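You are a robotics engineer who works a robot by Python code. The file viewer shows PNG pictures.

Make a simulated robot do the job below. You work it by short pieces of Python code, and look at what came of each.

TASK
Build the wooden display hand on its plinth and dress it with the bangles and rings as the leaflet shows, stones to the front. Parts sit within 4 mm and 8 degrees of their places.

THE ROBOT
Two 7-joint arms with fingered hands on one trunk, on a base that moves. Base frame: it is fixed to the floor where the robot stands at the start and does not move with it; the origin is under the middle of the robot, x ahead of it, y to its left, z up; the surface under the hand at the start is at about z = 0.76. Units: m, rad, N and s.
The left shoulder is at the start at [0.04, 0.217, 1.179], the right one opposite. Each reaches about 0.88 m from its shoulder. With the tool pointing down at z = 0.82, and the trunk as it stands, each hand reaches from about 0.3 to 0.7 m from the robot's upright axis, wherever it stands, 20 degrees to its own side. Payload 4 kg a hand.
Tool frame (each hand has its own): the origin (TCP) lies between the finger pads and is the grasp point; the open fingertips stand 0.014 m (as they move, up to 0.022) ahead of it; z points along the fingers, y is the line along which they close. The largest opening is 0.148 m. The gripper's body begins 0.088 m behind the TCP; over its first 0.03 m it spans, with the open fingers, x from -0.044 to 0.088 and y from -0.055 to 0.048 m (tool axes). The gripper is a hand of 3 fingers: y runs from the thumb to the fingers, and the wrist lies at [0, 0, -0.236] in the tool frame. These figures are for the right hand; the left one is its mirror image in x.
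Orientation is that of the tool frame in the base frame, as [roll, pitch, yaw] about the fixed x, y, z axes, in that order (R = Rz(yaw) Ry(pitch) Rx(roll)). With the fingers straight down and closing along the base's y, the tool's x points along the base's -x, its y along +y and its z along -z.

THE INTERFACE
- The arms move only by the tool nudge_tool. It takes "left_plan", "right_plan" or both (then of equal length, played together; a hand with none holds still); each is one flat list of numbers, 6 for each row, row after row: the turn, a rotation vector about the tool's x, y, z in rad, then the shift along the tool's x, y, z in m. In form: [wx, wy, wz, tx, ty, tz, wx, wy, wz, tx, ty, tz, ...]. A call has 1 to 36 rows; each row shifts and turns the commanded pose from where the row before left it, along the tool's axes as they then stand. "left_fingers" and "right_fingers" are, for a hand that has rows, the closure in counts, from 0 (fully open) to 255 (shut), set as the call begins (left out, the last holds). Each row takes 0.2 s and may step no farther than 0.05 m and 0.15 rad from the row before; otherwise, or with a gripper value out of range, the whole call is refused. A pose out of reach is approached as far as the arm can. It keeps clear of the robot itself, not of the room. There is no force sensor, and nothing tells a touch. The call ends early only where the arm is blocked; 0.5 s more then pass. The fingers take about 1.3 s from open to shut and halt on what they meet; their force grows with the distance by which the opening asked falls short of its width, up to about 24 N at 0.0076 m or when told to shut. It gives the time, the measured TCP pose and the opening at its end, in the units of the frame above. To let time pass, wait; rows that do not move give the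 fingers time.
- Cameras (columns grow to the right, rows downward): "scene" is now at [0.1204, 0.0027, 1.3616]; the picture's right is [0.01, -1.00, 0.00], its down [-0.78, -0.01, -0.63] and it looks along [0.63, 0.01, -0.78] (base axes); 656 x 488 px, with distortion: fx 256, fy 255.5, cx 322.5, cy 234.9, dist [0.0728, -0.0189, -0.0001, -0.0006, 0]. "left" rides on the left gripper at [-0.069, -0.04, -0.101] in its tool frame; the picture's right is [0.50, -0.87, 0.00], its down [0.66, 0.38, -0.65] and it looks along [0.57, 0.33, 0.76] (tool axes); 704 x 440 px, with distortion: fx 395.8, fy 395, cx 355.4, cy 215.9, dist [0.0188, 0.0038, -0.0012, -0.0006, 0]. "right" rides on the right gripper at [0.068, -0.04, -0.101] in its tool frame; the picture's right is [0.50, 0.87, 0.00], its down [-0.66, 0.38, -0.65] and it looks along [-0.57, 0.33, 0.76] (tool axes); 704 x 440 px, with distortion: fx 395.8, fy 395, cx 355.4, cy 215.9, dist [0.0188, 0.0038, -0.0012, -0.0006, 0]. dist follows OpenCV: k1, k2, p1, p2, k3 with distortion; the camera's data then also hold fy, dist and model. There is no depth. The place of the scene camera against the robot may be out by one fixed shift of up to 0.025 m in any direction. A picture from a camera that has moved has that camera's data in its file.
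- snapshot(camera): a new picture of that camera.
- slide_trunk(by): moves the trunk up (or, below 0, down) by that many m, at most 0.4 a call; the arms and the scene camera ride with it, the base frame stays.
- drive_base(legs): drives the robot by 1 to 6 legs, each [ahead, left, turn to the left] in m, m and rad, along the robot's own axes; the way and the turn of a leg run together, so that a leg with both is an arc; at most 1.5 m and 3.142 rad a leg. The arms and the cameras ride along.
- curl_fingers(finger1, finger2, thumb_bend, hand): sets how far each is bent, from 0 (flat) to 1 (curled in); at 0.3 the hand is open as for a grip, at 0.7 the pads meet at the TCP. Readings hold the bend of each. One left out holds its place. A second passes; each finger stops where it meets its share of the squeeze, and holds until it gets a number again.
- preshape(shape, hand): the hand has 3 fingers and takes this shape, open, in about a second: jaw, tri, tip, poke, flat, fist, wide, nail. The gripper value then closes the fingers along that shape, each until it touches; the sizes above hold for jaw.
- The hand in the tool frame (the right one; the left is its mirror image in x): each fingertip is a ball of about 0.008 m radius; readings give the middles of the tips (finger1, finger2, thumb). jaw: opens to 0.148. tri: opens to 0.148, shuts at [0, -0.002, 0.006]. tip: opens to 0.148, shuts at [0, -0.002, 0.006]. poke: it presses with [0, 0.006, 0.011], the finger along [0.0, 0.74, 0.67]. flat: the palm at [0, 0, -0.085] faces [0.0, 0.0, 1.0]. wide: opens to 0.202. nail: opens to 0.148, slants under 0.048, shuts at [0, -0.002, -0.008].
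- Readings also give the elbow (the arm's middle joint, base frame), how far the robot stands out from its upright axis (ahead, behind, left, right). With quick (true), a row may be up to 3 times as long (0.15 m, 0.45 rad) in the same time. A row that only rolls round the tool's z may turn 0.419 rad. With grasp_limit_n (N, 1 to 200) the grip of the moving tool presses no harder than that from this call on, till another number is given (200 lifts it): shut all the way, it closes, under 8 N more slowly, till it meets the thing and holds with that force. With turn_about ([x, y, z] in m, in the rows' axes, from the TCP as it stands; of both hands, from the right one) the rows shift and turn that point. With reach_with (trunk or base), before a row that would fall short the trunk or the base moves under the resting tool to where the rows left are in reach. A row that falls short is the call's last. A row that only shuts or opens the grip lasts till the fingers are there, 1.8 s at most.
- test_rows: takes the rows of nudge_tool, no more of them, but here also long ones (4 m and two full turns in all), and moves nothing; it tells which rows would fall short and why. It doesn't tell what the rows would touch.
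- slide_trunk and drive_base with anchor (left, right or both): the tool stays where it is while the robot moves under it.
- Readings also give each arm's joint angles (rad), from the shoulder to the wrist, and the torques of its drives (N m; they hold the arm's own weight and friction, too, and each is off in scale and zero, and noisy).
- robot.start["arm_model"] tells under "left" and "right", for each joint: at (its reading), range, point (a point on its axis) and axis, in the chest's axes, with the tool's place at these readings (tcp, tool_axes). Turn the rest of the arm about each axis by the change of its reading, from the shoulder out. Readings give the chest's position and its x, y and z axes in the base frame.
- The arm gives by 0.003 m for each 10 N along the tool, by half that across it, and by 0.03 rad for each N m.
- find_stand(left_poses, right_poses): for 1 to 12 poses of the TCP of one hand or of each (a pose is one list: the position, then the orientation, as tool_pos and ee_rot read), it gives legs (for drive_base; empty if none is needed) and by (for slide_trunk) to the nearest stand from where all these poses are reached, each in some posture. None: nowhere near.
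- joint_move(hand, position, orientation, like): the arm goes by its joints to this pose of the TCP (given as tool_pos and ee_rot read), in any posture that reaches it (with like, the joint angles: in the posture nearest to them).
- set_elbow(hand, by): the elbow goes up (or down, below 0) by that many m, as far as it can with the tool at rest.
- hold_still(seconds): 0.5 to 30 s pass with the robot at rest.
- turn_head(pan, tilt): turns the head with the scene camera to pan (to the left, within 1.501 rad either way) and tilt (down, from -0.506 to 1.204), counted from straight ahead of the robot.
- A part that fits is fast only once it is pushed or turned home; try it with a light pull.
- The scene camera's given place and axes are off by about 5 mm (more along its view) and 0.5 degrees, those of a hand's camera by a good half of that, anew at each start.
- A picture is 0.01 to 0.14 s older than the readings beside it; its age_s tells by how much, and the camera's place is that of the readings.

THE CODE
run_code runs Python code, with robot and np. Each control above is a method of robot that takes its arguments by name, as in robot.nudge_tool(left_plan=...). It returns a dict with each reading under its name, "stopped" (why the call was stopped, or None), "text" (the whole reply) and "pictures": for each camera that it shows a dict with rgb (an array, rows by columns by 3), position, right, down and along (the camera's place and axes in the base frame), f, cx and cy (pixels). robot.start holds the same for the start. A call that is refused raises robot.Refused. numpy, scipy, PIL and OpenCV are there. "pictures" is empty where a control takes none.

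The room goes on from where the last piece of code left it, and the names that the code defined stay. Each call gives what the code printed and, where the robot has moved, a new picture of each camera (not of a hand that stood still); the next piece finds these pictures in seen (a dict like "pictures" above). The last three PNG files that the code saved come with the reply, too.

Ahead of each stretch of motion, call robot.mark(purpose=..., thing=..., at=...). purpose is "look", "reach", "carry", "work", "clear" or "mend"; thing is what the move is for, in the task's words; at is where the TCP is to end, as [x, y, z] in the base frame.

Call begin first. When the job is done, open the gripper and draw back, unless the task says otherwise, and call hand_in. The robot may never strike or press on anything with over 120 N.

Request:
begin()

```text
The code runs in /workdir/runs/start0.
time_s: 0.0
left_tool_pos: [0.4861, 0.3167, 1.0652]
left_ee_rot: [-3.14, -0.001, 3.141]
left_width: 0.1479
left_shape: jaw
left_bend: [0.3, 0.3, 0.3]
left_fingertips: [[-0.0714, 0.0409, 0.0061], [0.0716, 0.0402, 0.007], [-0.0002, -0.082, 0.0057]]
left_joint angles: [1.813, 0.934, -1.524, 1.73, -2.187, 2.234, -1.55]
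left_joint torques: [15.47, 0.17, 3.82, -0.91, 0.14, 0.1, -0.11]
left_elbow: [0.2743, 0.493, 1.2392]
right_tool_pos: [0.3776, -0.0605, 1.0744]
right_ee_rot: [-3.141, -0.002, -3.141]
right_width: 0.1478
right_shape: jaw
right_bend: [0.3, 0.3, 0.3]
right_fingertips: [[0.0712, 0.0408, 0.0057], [-0.0707, 0.0407, 0.0063], [0.0004, -0.0824, 0.0066]]
right_joint angles: [1.719, 0.396, -1.279, 2.058, -2.108, 2.276, 2.463]
right_joint torques: [15.98, 0.52, 6.17, -2.37, 0.09, 0.14, -0.12]
right_elbow: [0.3807, -0.3328, 1.2401]
trunk travel left (down, up): [-0.35, 0.156]
robot x, y, heading: [-0.0029, -0.0013, 0.0]
stands out: [0.58, 0.276, 0.563, 0.396]
chest position: [0.0058, 0.0014, 1.1783]
chest axes: [[1.0, 0.0, -0.0045], [0.0, 1.0, -0.0011], [0.0045, 0.0011, 1.0]]
head pan, tilt: [0.012, 0.887]
at 0 s; pictures: scene, right, left
```

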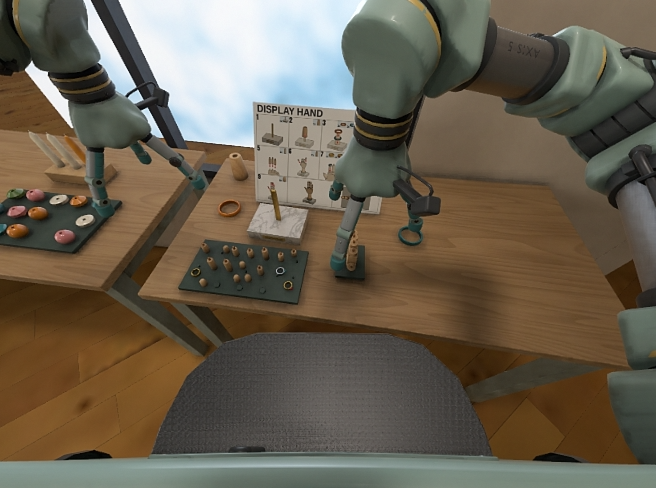

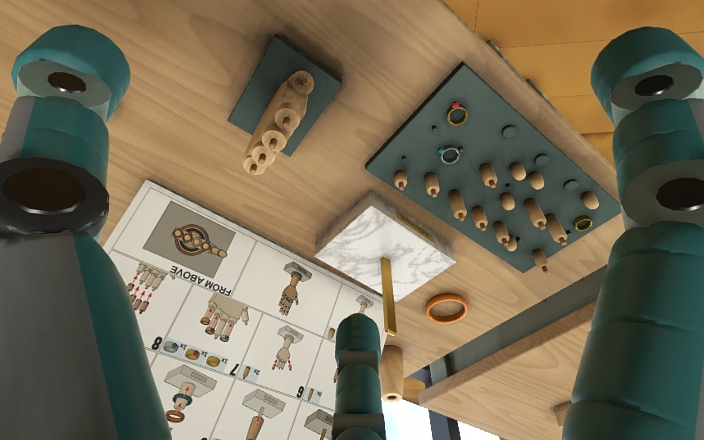

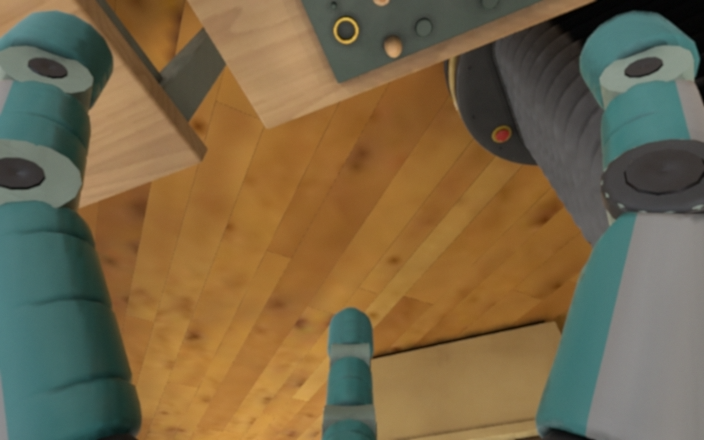

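```python
import cv2, json
from PIL import Image
print(robot.start.keys())
P=robot.start['pictures']
for k,v in P.items():
    print(k,{a:(b if a!='rgb' else b.shape) for a,b in v.items()})
print(json.dumps(robot.start['arm_model'],default=lambda o:np.array(o).tolist()))
def crop(img,x0,y0,x1,y1,s,name,rot=False):
    c=img[y0:y1,x0:x1]
    c=cv2.resize(c,None,fx=s,fy=s,interpolation=cv2.INTER_CUBIC)
    if rot: c=c[::-1,::-1]
    Image.fromarray(np.ascontiguousarray(c)).save(name)
crop(P['scene']['rgb'],160,90,440,320,4,'a.png')
crop(P['right']['rgb'],90,170,400,440,4,'b.png',True)
crop(P['right']['rgb'],340,50,640,330,4,'c.png',True)
```

```text
dict_keys(['stopped', 'text', 'time_s', 'left_tool_pos', 'left_ee_rot', 'left_width', 'left_shape', 'left_bend', 'left_fingertips', 'left_joint angles', 'left_joint torques', 'left_elbow', 'right_tool_pos', 'right_ee_rot', 'right_width', 'right_shape', 'right_bend', 'right_fingertips', 'right_joint angles', 'right_joint torques', 'right_elbow', 'trunk travel left (down, up)', 'robot x, y, heading', 'stands out', 'chest position', 'chest axes', 'head pan, tilt', 'pictures', 'arm_model'])
scene {'position': array([0.1204, 0.0027, 1.3616]), 'right': array([ 0.0128, -0.9999,  0.001 ]), 'down': array([-0.7775, -0.0106, -0.6288]), 'along': array([ 0.6288,  0.0073, -0.7775]), 'f': 256.0, 'cx': 322.5, 'cy': 234.9, 'fy': 255.5, 'dist': array([ 0.0728, -0.0189, -0.0001, -0.0006,  0.    ]), 'model': 'radial', 'age_s': 0.048, 'rgb': (488, 656, 3)}
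right {'position': array([ 0.3095, -0.1009,  1.1763]), 'right': array([-5.005e-01,  8.657e-01,  4.000e-04]), 'down': array([0.6556, 0.3787, 0.6532]), 'along': array([ 0.5654,  0.3272, -0.7571]), 'f': 395.8, 'cx': 355.4, 'cy': 215.9, 'fy': 395.0, 'dist': array([ 0.0188,  0.0038, -0.0012, -0.0006,  0.    ]), 'model': 'radial', 'age_s': 0.049, 'rgb': (440, 704, 3)}
left {'position': array([0.5541, 0.2783, 1.1633]), 'right': array([-4.999e-01, -8.661e-01,  2.000e-04]), 'down': array([-0.6547,  0.378 ,  0.6546]), 'along': array([-0.567 ,  0.3271, -0.7559]), 'f': 395.8, 'cx': 355.4, 'cy': 215.9, 'fy': 395.0, 'dist': array([ 0.0188,  0.0038, -0.0012, -0.0006,  0.    ]), 'model': 'radial', 'age_s': 0.038, 'rgb': (440, 704, 3)}
{"left": {"at": [1.81305, 0.93393, -1.52297, 1.7291, -2.18742, 2.23367, -1.55038], "range": [[-1.15192, 2.96706], [-0.40143, 2.56563], [-2.56563, 2.56563], [0.03491, 2.51327], [-2.86234, 2.86234], [-2.86234, 2.86234], [-3.00197, 3.00197]], "point": [[0.0347, 0.1452, 0.0011], [0.0347, 0.2153, 0.0012], [0.0979, 0.3034, 0.0172], [0.2684, 0.491, 0.0618], [0.3484, 0.4486, 0.0865], [0.4743, 0.3139, 0.1273], [0.4748, 0.3139, 0.0723]], "axis": [[0.0, -1.0, -0.0011], [-0.2442, -0.001, 0.9697], [-0.5767, -0.8038, -0.1461], [0.2812, -0.0274, -0.9592], [-0.6666, 0.7135, -0.2158], [0.0135, 0.8652, 0.5012], [-0.008, -0.001, 1.0]], "slides": [false, false, false, false, false, false, false], "tcp": [0.4762, 0.3141, -0.1084], "tool_axes": [[-1.0, -0.0002, -0.008], [-0.0002, 1.0, 0.0011], [0.008, 0.001, -1.0]]}, "right": {"at": [1.71828, 0.39671, -1.27933, 2.05844, -2.10853, 2.27591, 2.46179], "range": [[-1.15192, 2.96706], [-0.40143, 2.56563], [-2.56563, 2.56563], [0.03491, 2.51327], [-2.86234, 2.86234], [-2.86234, 2.86234], [-3.00197, 3.00197]], "point": [[0.0347, -0.1477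, 0.0008], [0.0347, -0.2178, 0.0008], [0.1346, -0.2602, 0.016], [0.3774, -0.3324, 0.0618], [0.3935, -0.2448, 0.0913], [0.3666, -0.0632, 0.1359], [0.367, -0.0632, 0.0809]], "axis": [[0.0, -1.0, -0.0011], [0.1514, 0.0011, -0.9885], [0.9117, -0.3865, 0.1392], [-0.2547, -0.266, 0.9297], [-0.1424, 0.9613, 0.236], [-0.6696, 0.545, -0.5045], [0.0076, 0.0013, -1.0]], "slides": [false, false, false, false, false, false, false], "tcp": [0.3684, -0.0629, -0.0998], "tool_axes": [[-1.0, 0.0, -0.0076], [0.0, 1.0, 0.0013], [0.0076, 0.0013, -1.0]]}}
at 0 s; pictures: a.png, b.png, c.png
```

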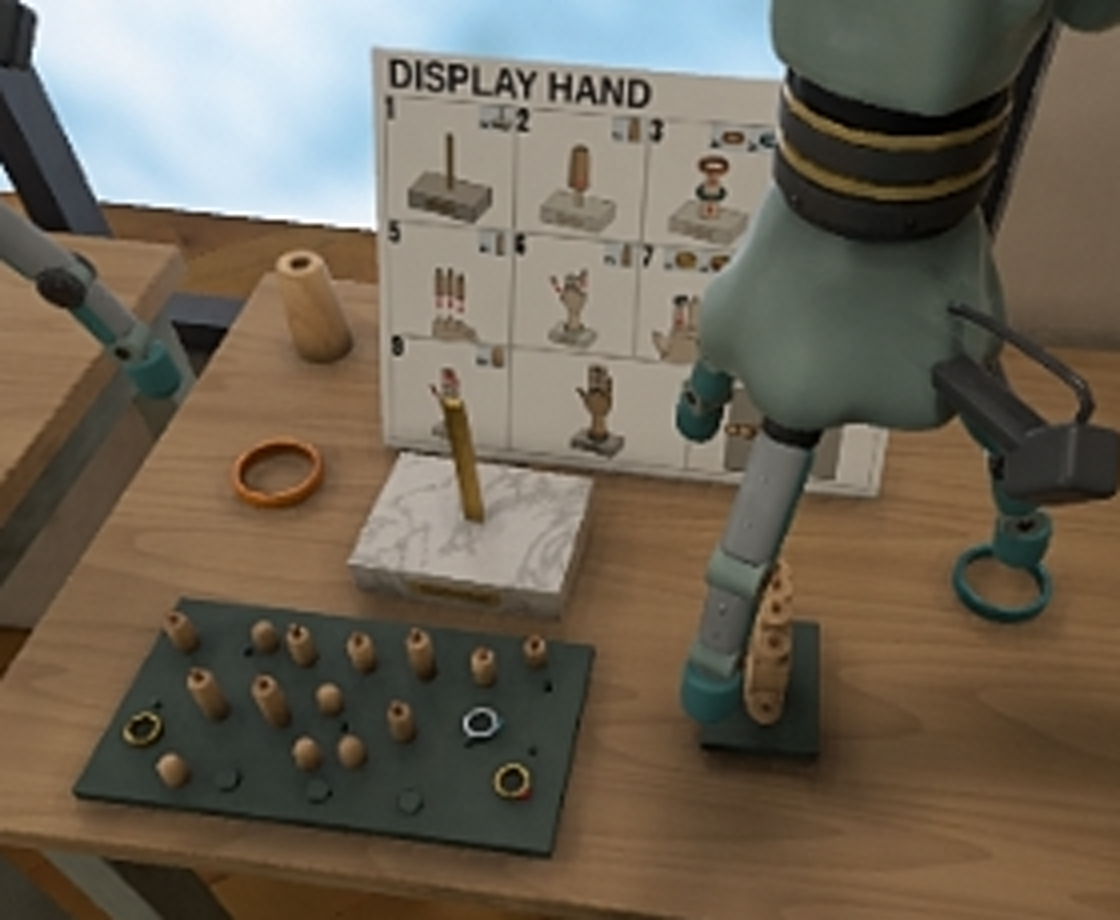

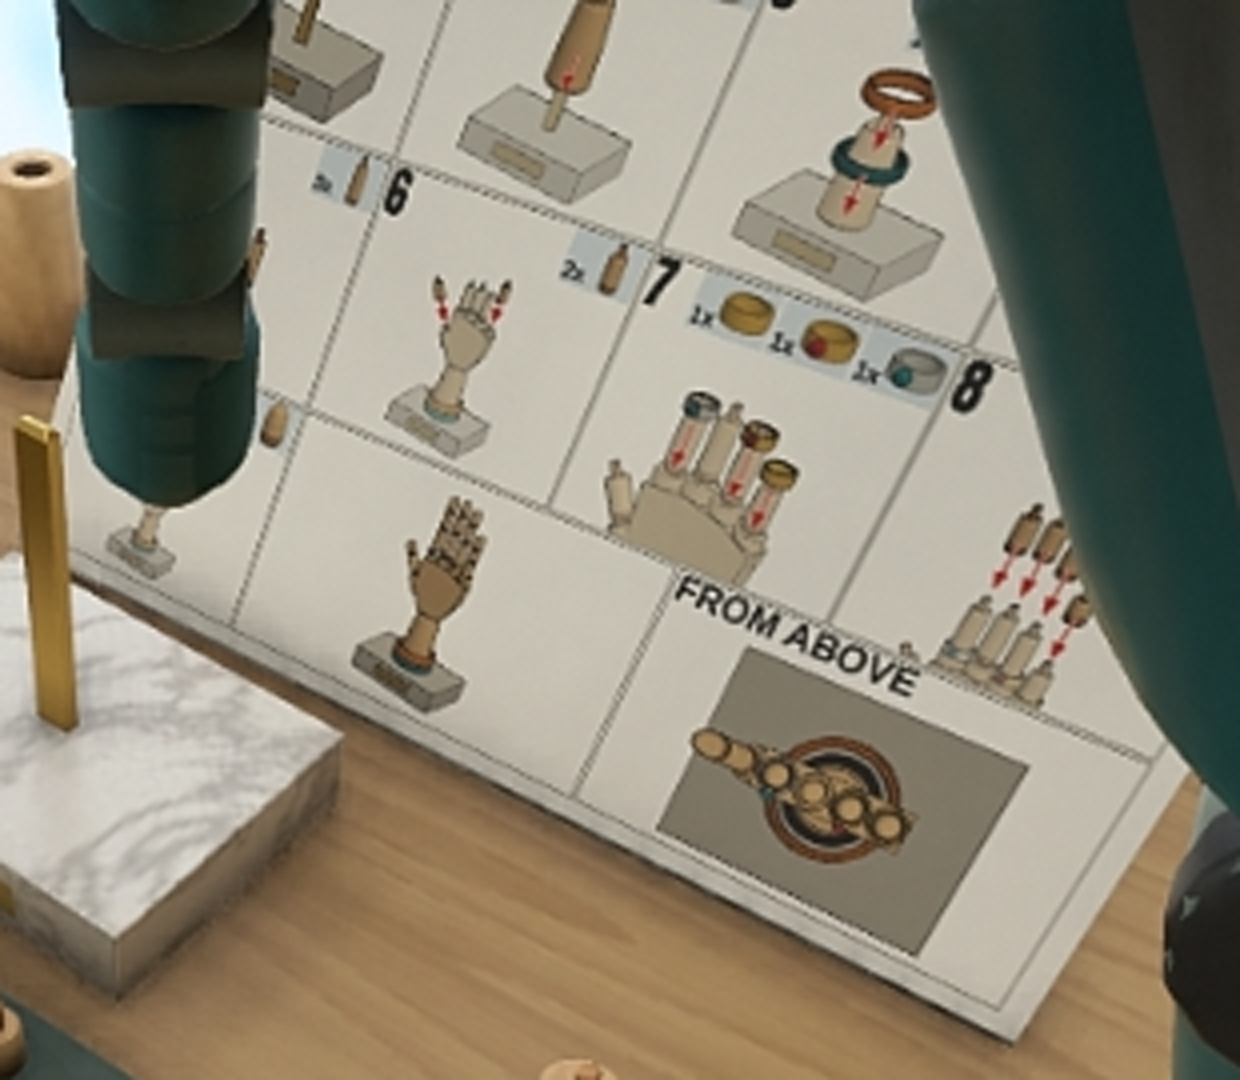

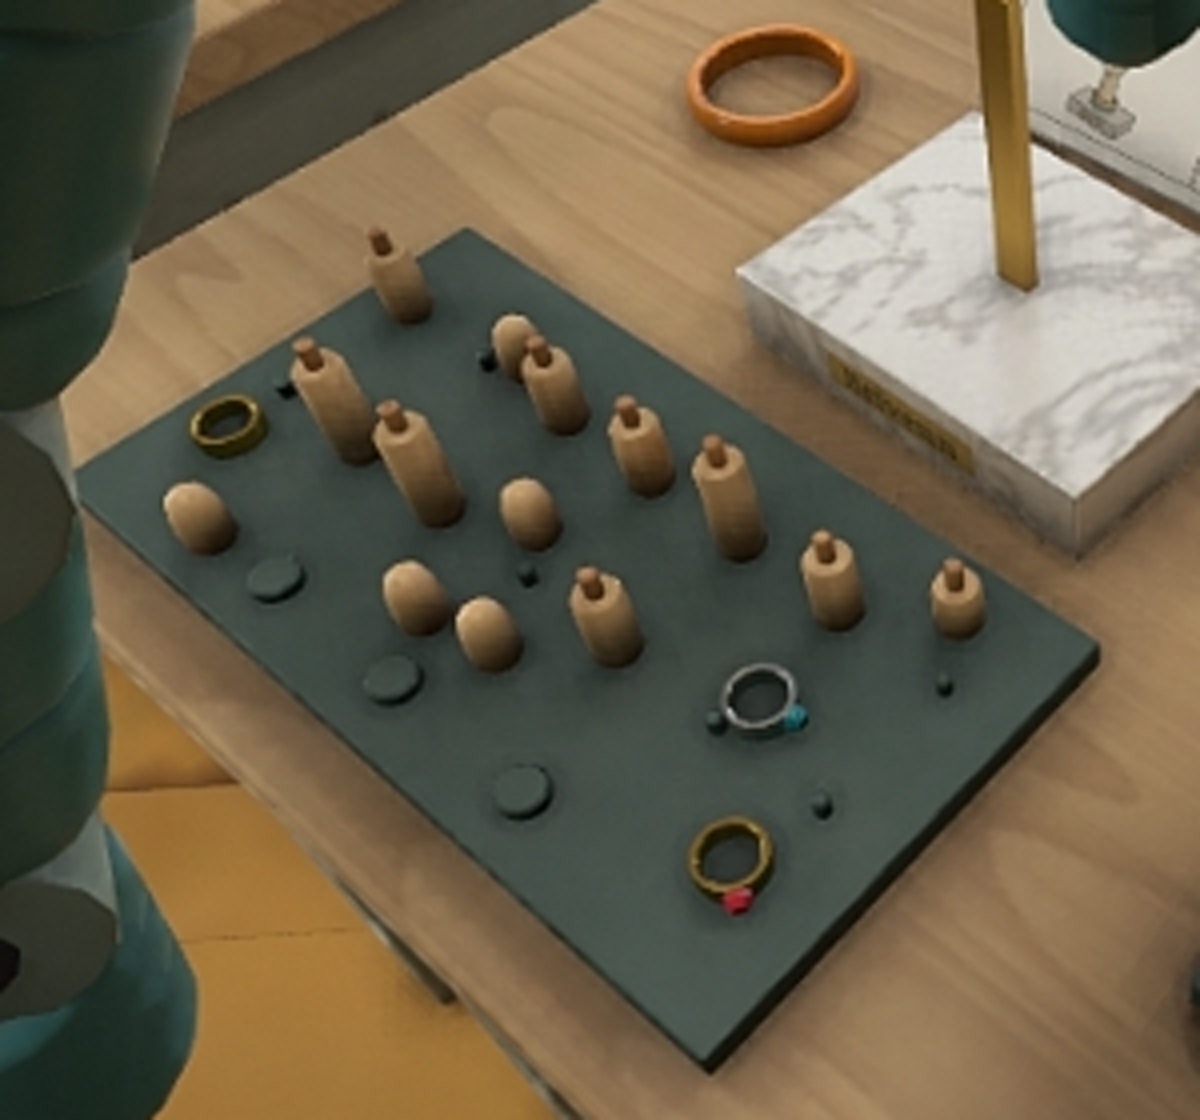

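```python
from scipy.spatial.transform import Rotation as Rot
from scipy.optimize import least_squares
np.set_printoptions(precision=4,suppress=True,linewidth=160)
def Kof(c): return np.array([[c['f'],0,c['cx']],[0,c['fy'],c['cy']],[0,0,1.]])
def Rof(c):
    M=np.array([c['right'],c['down'],c['along']]).T
    u,s,vt=np.linalg.svd(M); return u@vt
def ray(c,uv):
    p=cv2.undistortPoints(np.array(uv,float).reshape(-1,1,2),Kof(c),np.array(c['dist'],float)).reshape(-1,2)
    d=np.c_[p,np.ones(len(p))]@Rof(c).T
    d/=np.linalg.norm(d,axis=1)[:,None]
    return d[0] if np.ndim(uv)==1 else d
def proj(c,X):
    X=np.array(X,float); one=X.ndim==1
    Xc=(X.reshape(-1,3)-c['position'])@Rof(c)
    x=Xc[:,0]/Xc[:,2]; y=Xc[:,1]/Xc[:,2]; k1,k2,p1,p2,k3=c['dist']; r2=x*x+y*y
    f=1+k1*r2+k2*r2*r2+k3*r2**3
    xd=x*f+2*p1*x*y+p2*(r2+2*x*x); yd=y*f+p1*(r2+2*y*y)+2*p2*x*y
    o=np.c_[c['f']*xd+c['cx'],c['fy']*yd+c['cy']]
    return o[0] if one else o
def onz(c,uv,z):
    d=ray(c,uv); t=(z-c['position'][2])/d[...,2]
    return c['position']+d*(t[...,None] if d.ndim>1 else t)
def tri(obs):
    A=np.zeros((3,3));b=np.zeros(3)
    for c,uv in obs:
        d=ray(c,uv);M=np.eye(3)-np.outer(d,d);A+=M;b+=M@c['position']
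    X=np.linalg.solve(A,b)
    return X,[np.round(proj(c,X)-np.array(uv),1).tolist() for c,uv in obs]
def zoom(img,x0,y0,x1,y1,s,name=None,step=10,pts=None,gam=1.0):
    x0=max(0,int(x0));y0=max(0,int(y0));x1=min(img.shape[1],int(x1));y1=min(img.shape[0],int(y1))
    c=img[y0:y1,x0:x1]
    if gam!=1: c=(255*(c/255.)**gam).astype(np.uint8)
    c=np.ascontiguousarray(cv2.resize(c,None,fx=s,fy=s,interpolation=cv2.INTER_CUBIC))
    for x in range((x0//step+1)*step,x1,step):
        X=int((x-x0+.5)*s); cv2.line(c,(X,0),(X,8),(255,255,0),1); 
        if (x//step)%2==0: cv2.putText(c,str(x),(X-12,20),0,0.4,(255,255,0),1)
    for y in range((y0//step+1)*step,y1,step):
        Y=int((y-y0+.5)*s); cv2.line(c,(0,Y),(8,Y),(255,255,0),1); 
        if (y//step)%2==0: cv2.putText(c,str(y),(10,Y+4),0,0.4,(255,255,0),1)
    if pts is not None:
        for grp,col in pts:
            for p in np.array(grp).reshape(-1,2):
                if np.all(np.abs(p)<5000): cv2.circle(c,(int(round((p[0]-x0+.5)*s)),int(round((p[1]-y0+.5)*s))),1,col,-1)
    if name: Image.fromarray(c).save(name)
    return c
S0=P['scene'];R0=P['right'];L0=P['left']
def sa(x,y): return (160+(x+.5)/4-.5,90+(y+.5)/4-.5)
def rc(x,y): return (640-(x+.5)/4-.5,330-(y+.5)/4-.5)
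def rb(x,y): return (400-(x+.5)/4-.5,440-(y+.5)/4-.5)
items={'tray FL':((182,598),rc(467,228)),'tray FR':((594,646),rc(1099,645)),'tray NR':((551,850),rc(708,1060)),'tray NL':((75,792),rc(72,474)),
'pl NL':((348,563),rc(737,271)),'pl NR':((563,594),rc(1077,499)),'pl FR':((593,477),rb(340,738)),'pl FL':((401,452),rc(975,112)),
'post base':((474,519),rc(1018,286)),'post top':((453,401),rb(38,425)),'forearm top':((300,263),rb(32,168)),'orange':((278,470),rc(772,78)),
'gold':((142,727),rc(228,420)),'silver':((481,721),rc(760,695)),'red':((512,779),rc(731,853)),
'leaf BR':((880,494),rb(1015,1040))}
for k,(a,b) in items.items():
    print(k,*tri([(S0,sa(*a)),(R0,b)]))
zoom(R0['rgb'],210,20,360,190,7,'a.png')
zoom(S0['rgb'],320,210,440,295,9,'b.png')
zoom(L0['rgb'],290,0,520,100,5,'c.png')
```

```text
tray FL [0.5743 0.3429 0.7795] [[-0.1, -0.9], [0.4, -1.7]]
tray FR [0.5448 0.0487 0.7619] [[0.0, 0.0], [-0.0, 0.1]]
tray NR [0.3822 0.0651 0.7772] [[0.3, 0.5], [0.1, 1.5]]
tray NL [0.4221 0.3609 0.7811] [[-0.4, -1.3], [0.5, -2.5]]
pl NL [0.5942 0.2261 0.7962] [[-0.1, -0.8], [0.4, -1.5]]
pl NR [0.5691 0.0707 0.793 ] [[-0.1, -0.4], [0.2, -0.9]]
pl FR [0.6983 0.0561 0.7799] [[-0.0, -0.3], [0.3, -0.7]]
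pl FL [0.7167 0.2093 0.79  ] [[0.0, -1.0], [0.8, -1.9]]
post base [0.6474 0.1439 0.7853] [[-0.0, -0.5], [0.3, -1.0]]
post top [0.6402 0.1392 0.9115] [[0.2, -1.4], [1.4, -2.9]]
forearm top [0.8831 0.308  0.8506] [[0.4, -1.6], [1.6, -2.7]]
orange [0.7115 0.3099 0.7729] [[-0.0, -1.0], [0.6, -1.8]]
gold [0.4616 0.3305 0.7887] [[-0.1, -0.5], [0.2, -1.1]]
silver [0.4694 0.1178 0.7822] [[0.0, 0.1], [-0.0, 0.3]]
red [0.4265 0.0928 0.7832] [[0.2, 0.3], [0.0, 0.8]]
leaf BR [ 0.7877 -0.2023  0.6687] [[0.0, 0.1], [-0.1, 0.2]]
at 0 s; pictures: a.png, b.png, c.png
```

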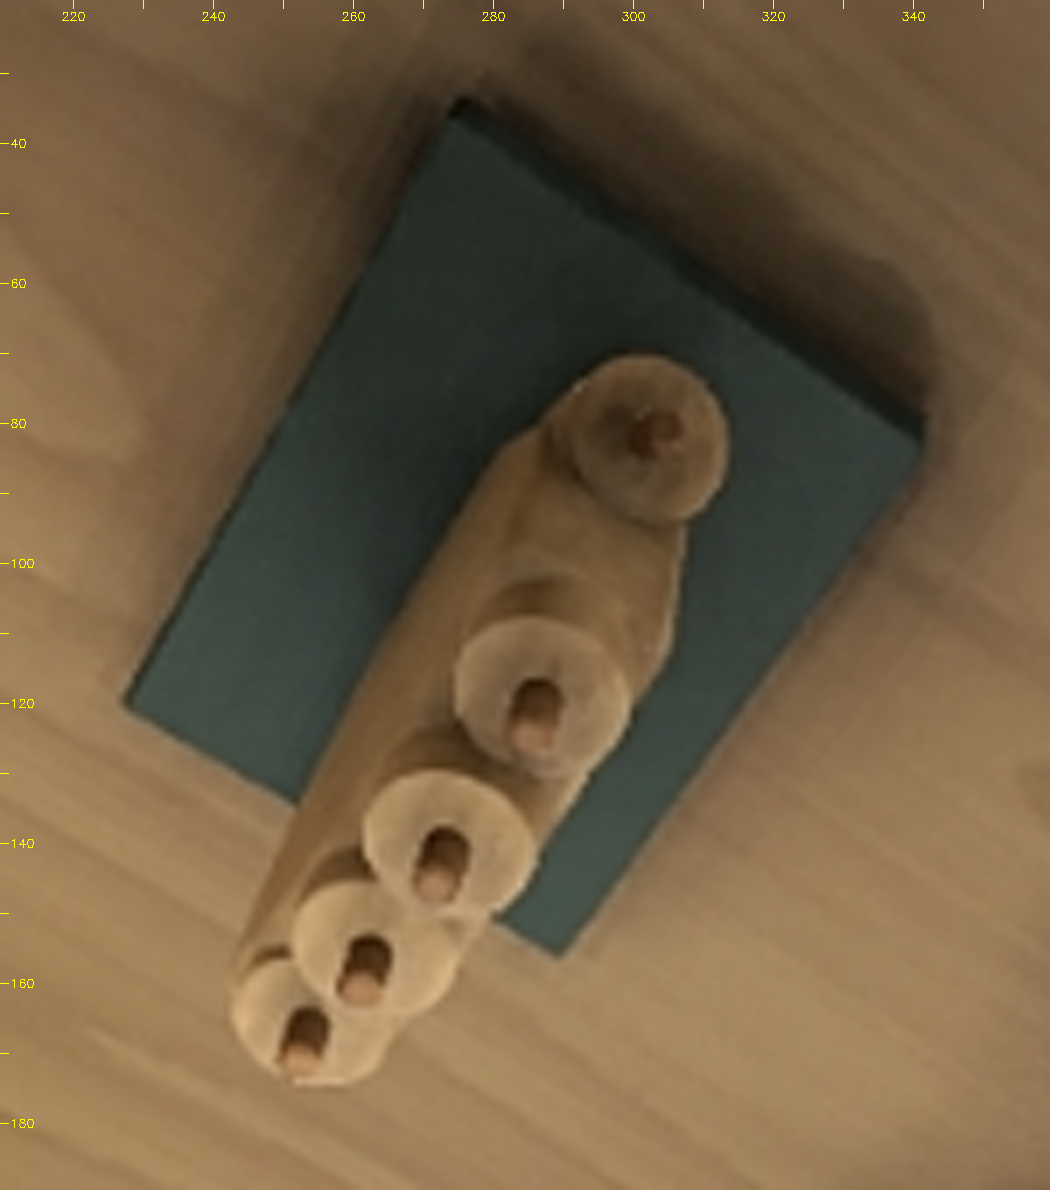

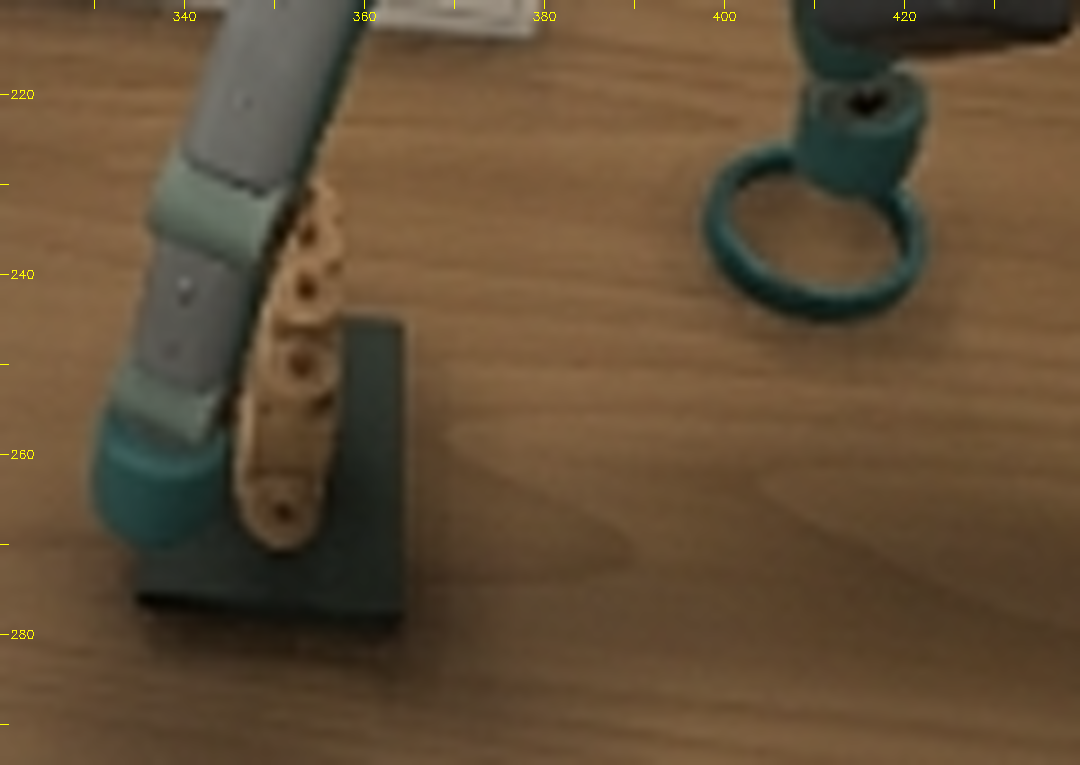

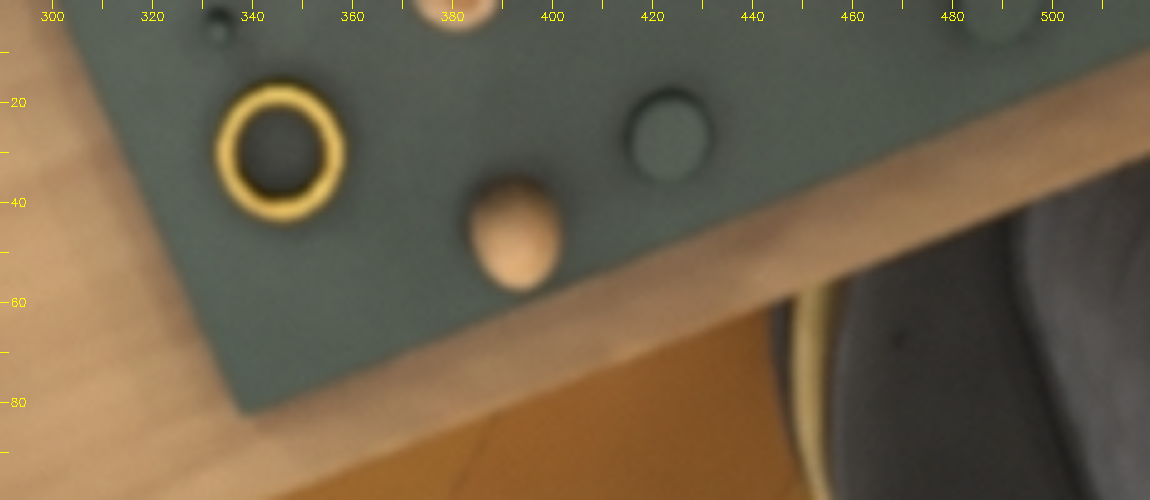

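```python
for k,(a,b) in {'gold':((345.6,29.8),rc(228,420)),'NL':((338.3,82.7),rc(72,474)),'disc':((423.3,27.3),rc(274,576)),'peg':((333.3,5.5),rc(283,386))}.items():
    print(k,*tri([(L0,a),(R0,b)]))
for z in (0.76,0.768,0.775):
    print(z)
    for k in ('tray FL','tray FR','tray NR','tray NL'):
        a,b=items[k]; print(k,onz(S0,sa(*a),z),onz(R0,b,z))
print(onz(S0,(410,235.5),0.767), onz(S0,sa(278,470),0.767),onz(R0,rc(772,78),0.767))
print('plinth bottom',onz(R0,rc(1077,558),0.76),onz(R0,rb(340,800),0.76))
print('leaf',onz(R0,rb(1015,1040),0.76),onz(S0,sa(880,494),.76),onz(S0,sa(385,446),.76))
print('forearm base',onz(S0,sa(324,343),.76))
zoom(R0['rgb'],350,230,480,420,6,'a.png')
zoom(S0['rgb'],215,95,345,215,9,'b.png')
zoom(R0['rgb'],130,280,340,440,6,'c.png')
im=Image.open('c.png').rotate(180); im.save('c.png')
```

```text
gold [0.4654 0.3395 0.7821] [[0.0, -0.5], [0.3, -0.0]]
NL [0.4259 0.3718 0.7756] [[0.1, -1.4], [1.2, -0.1]]
disc [0.4303 0.2783 0.7773] [[-0.0, 0.1], [-0.1, 0.0]]
peg [0.4867 0.3393 0.7791] [[0.0, -0.0], [0.0, -0.0]]
0.76
tray FL [0.5862 0.3529 0.76  ] [0.5906 0.3671 0.76  ]
tray FR [0.5463 0.0489 0.76  ] [0.5458 0.0493 0.76  ]
tray NR [0.3912 0.0679 0.76  ] [0.3842 0.0711 0.76  ]
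tray NL [0.4295 0.3717 0.76  ] [0.4313 0.3889 0.76  ]
0.768
tray FL [0.58   0.3482 0.768 ] [0.5852 0.3581 0.768 ]
tray FR [0.5406 0.0482 0.768 ] [0.5412 0.0464 0.768 ]
tray NR [0.3876 0.067  0.768 ] [0.3828 0.0678 0.768 ]
tray NL [0.4254 0.3668 0.768 ] [0.429  0.3795 0.768 ]
0.775
tray FL [0.5746 0.3442 0.775 ] [0.5805 0.3502 0.775 ]
tray FR [0.5357 0.0477 0.775 ] [0.5372 0.0439 0.775 ]
tray NR [0.3845 0.0662 0.775 ] [0.3815 0.0649 0.775 ]
tray NL [0.4218 0.3625 0.775 ] [0.4269 0.3713 0.775 ]
[ 0.6025 -0.2508  0.767 ] [0.7129 0.3119 0.767 ] [0.7219 0.3181 0.767 ]
plinth bottom [0.5715 0.0731 0.76  ] [0.6898 0.0498 0.76  ]
leaf [ 0.7012 -0.184   0.76  ] [ 0.7001 -0.1752  0.76  ] [0.75   0.2339 0.76  ]
forearm base [0.8844 0.3125 0.76  ]
at 0 s; pictures: a.png, b.png, c.png
```

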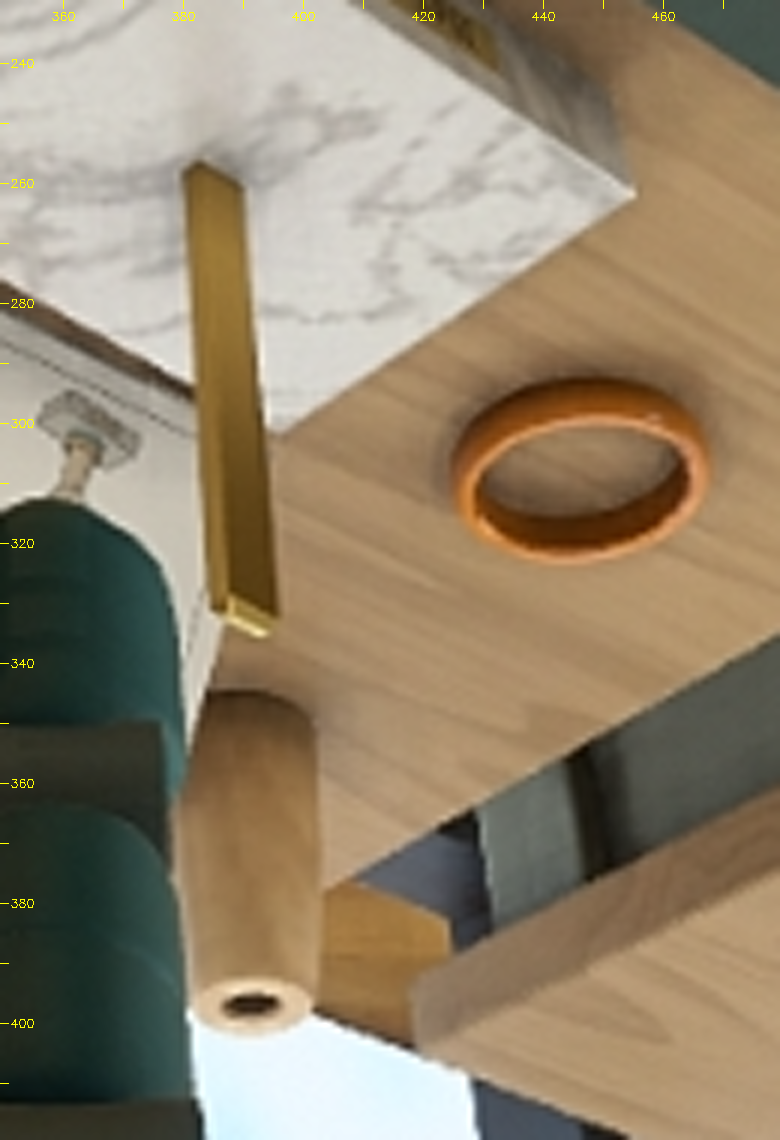

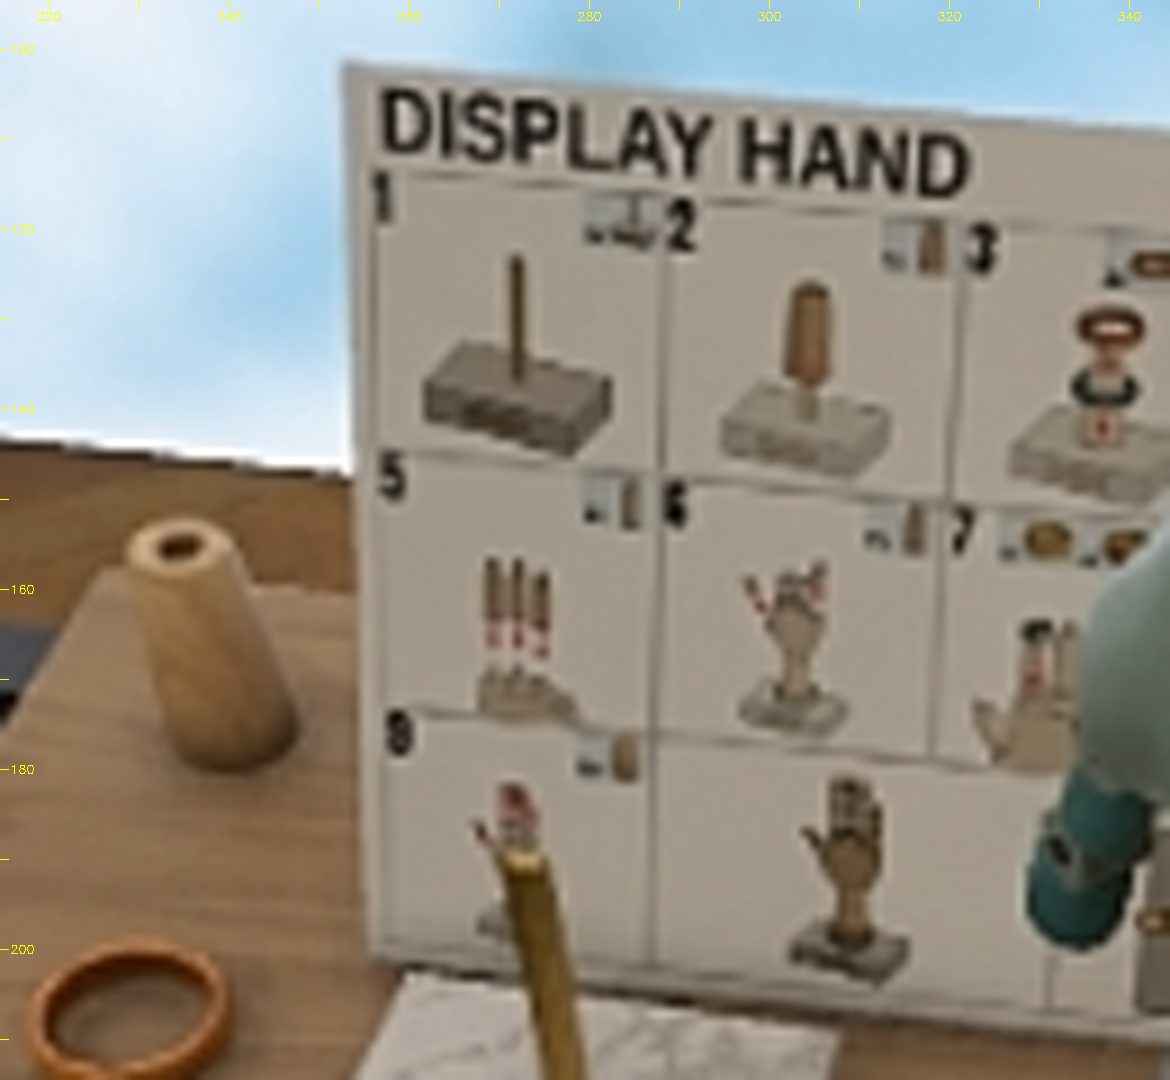

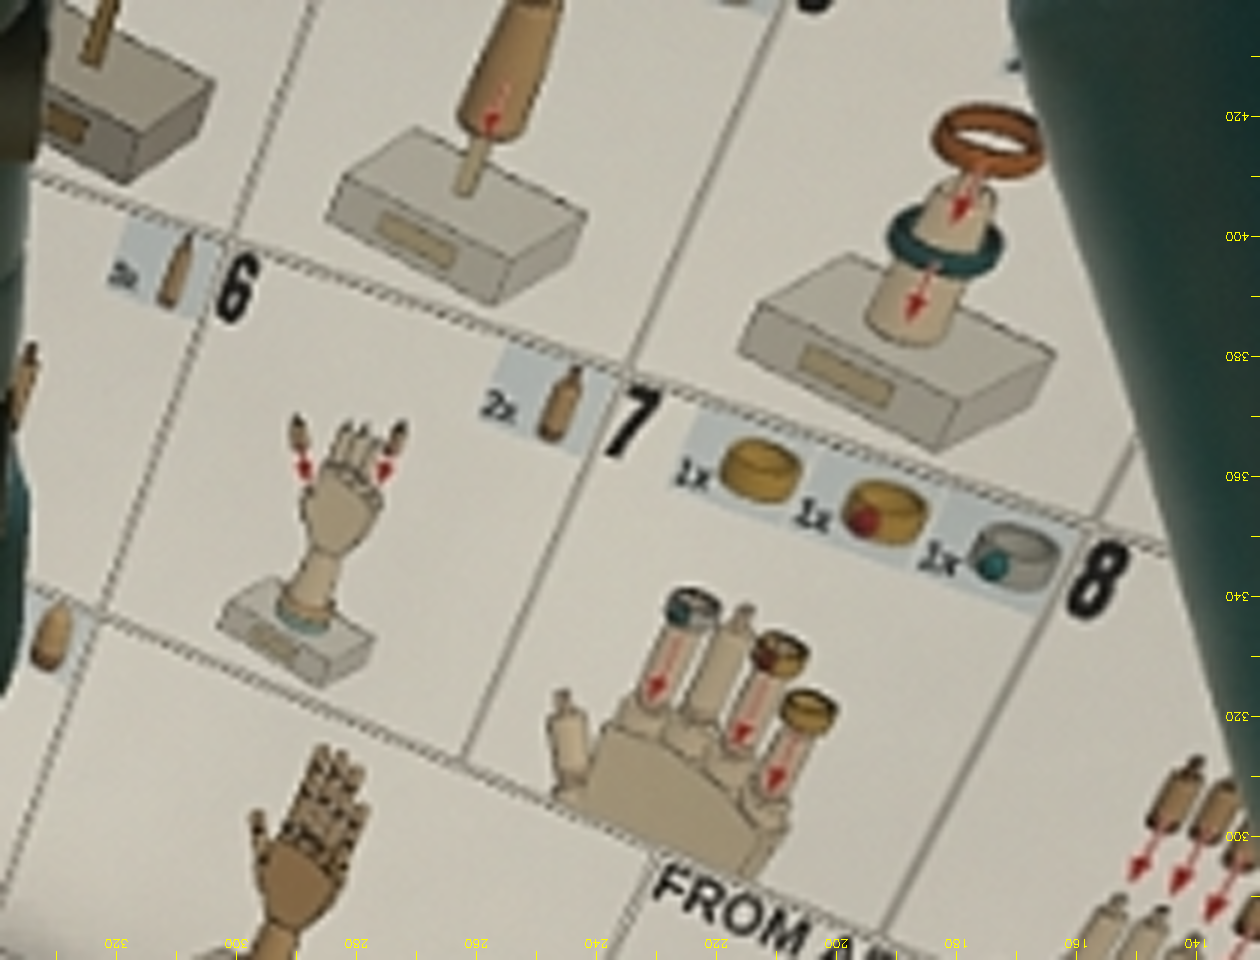

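```python
zoom(S0['rgb'],90,270,330,488,5,'a.png',gam=0.7)
zoom(S0['rgb'],400,300,656,488,4,'b.png',gam=0.7)
zoom(L0['rgb'],400,0,704,260,4,'c.png',gam=0.6)
def Rdown(yaw):  # fingers down; yaw 0 = start orientation
    return Rot.from_euler('z',yaw).as_matrix()@np.diag([-1.,1,-1])
def eul(R): return Rot.from_matrix(R).as_euler('xyz').tolist()
for nm,l in {'forearm':[[0.884,0.3125,0.83]+eul(Rdown(0)),[0.884,0.3125,0.93]+eul(Rdown(0))],
             'post':[[0.645,0.14,1.02]+eul(Rdown(0)),[0.645,0.14,0.86]+eul(Rdown(0))]}.items():
    r=robot.find_stand(left_poses=l); print(nm,r['text'])
r=robot.snapshot(camera='right'); print(r['text']); print({a:b for a,b in r['pictures']['right'].items() if a!='rgb'})
for uv in [(140,295),(620,367),(207,162),(552,185)]: print(uv,onz(S0,uv,0.76))
for uv in [(222,345),(205,355),(465,392)]: print(uv,onz(S0,uv,0.0))
```

```text
forearm legs: [[0.15, 0.225, 0.0], [0.0, 0.0, -1.571]]
by: 0.0
post legs: [[0.075, 0.0, 0.0], [0.0, 0.0, -0.262]]
by: 0.0
taken
{'position': array([ 0.3095, -0.1009,  1.1763]), 'right': array([-0.5005,  0.8657,  0.0004]), 'down': array([0.6556, 0.3787, 0.6532]), 'along': array([ 0.5654,  0.3272, -0.7571]), 'f': 395.8, 'cx': 355.4, 'cy': 215.9, 'fy': 395.0, 'dist': array([ 0.0188,  0.0038, -0.0012, -0.0006,  0.    ]), 'model': 'radial', 'age_s': 0.049}
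(140, 295) [0.4097 0.4559 0.76  ]
(620, 367) [ 0.2677 -0.6037  0.76  ]
(207, 162) [0.9607 0.4552 0.76  ]
(552, 185) [ 0.8371 -0.773   0.76  ]
(222, 345) [0.5068 0.5075 0.    ]
(205, 355) [0.4618 0.5764 0.    ]
(465, 392) [ 0.3278 -0.6317  0.    ]
at 0 s; pictures: scene, a.png, b.png, c.png
```

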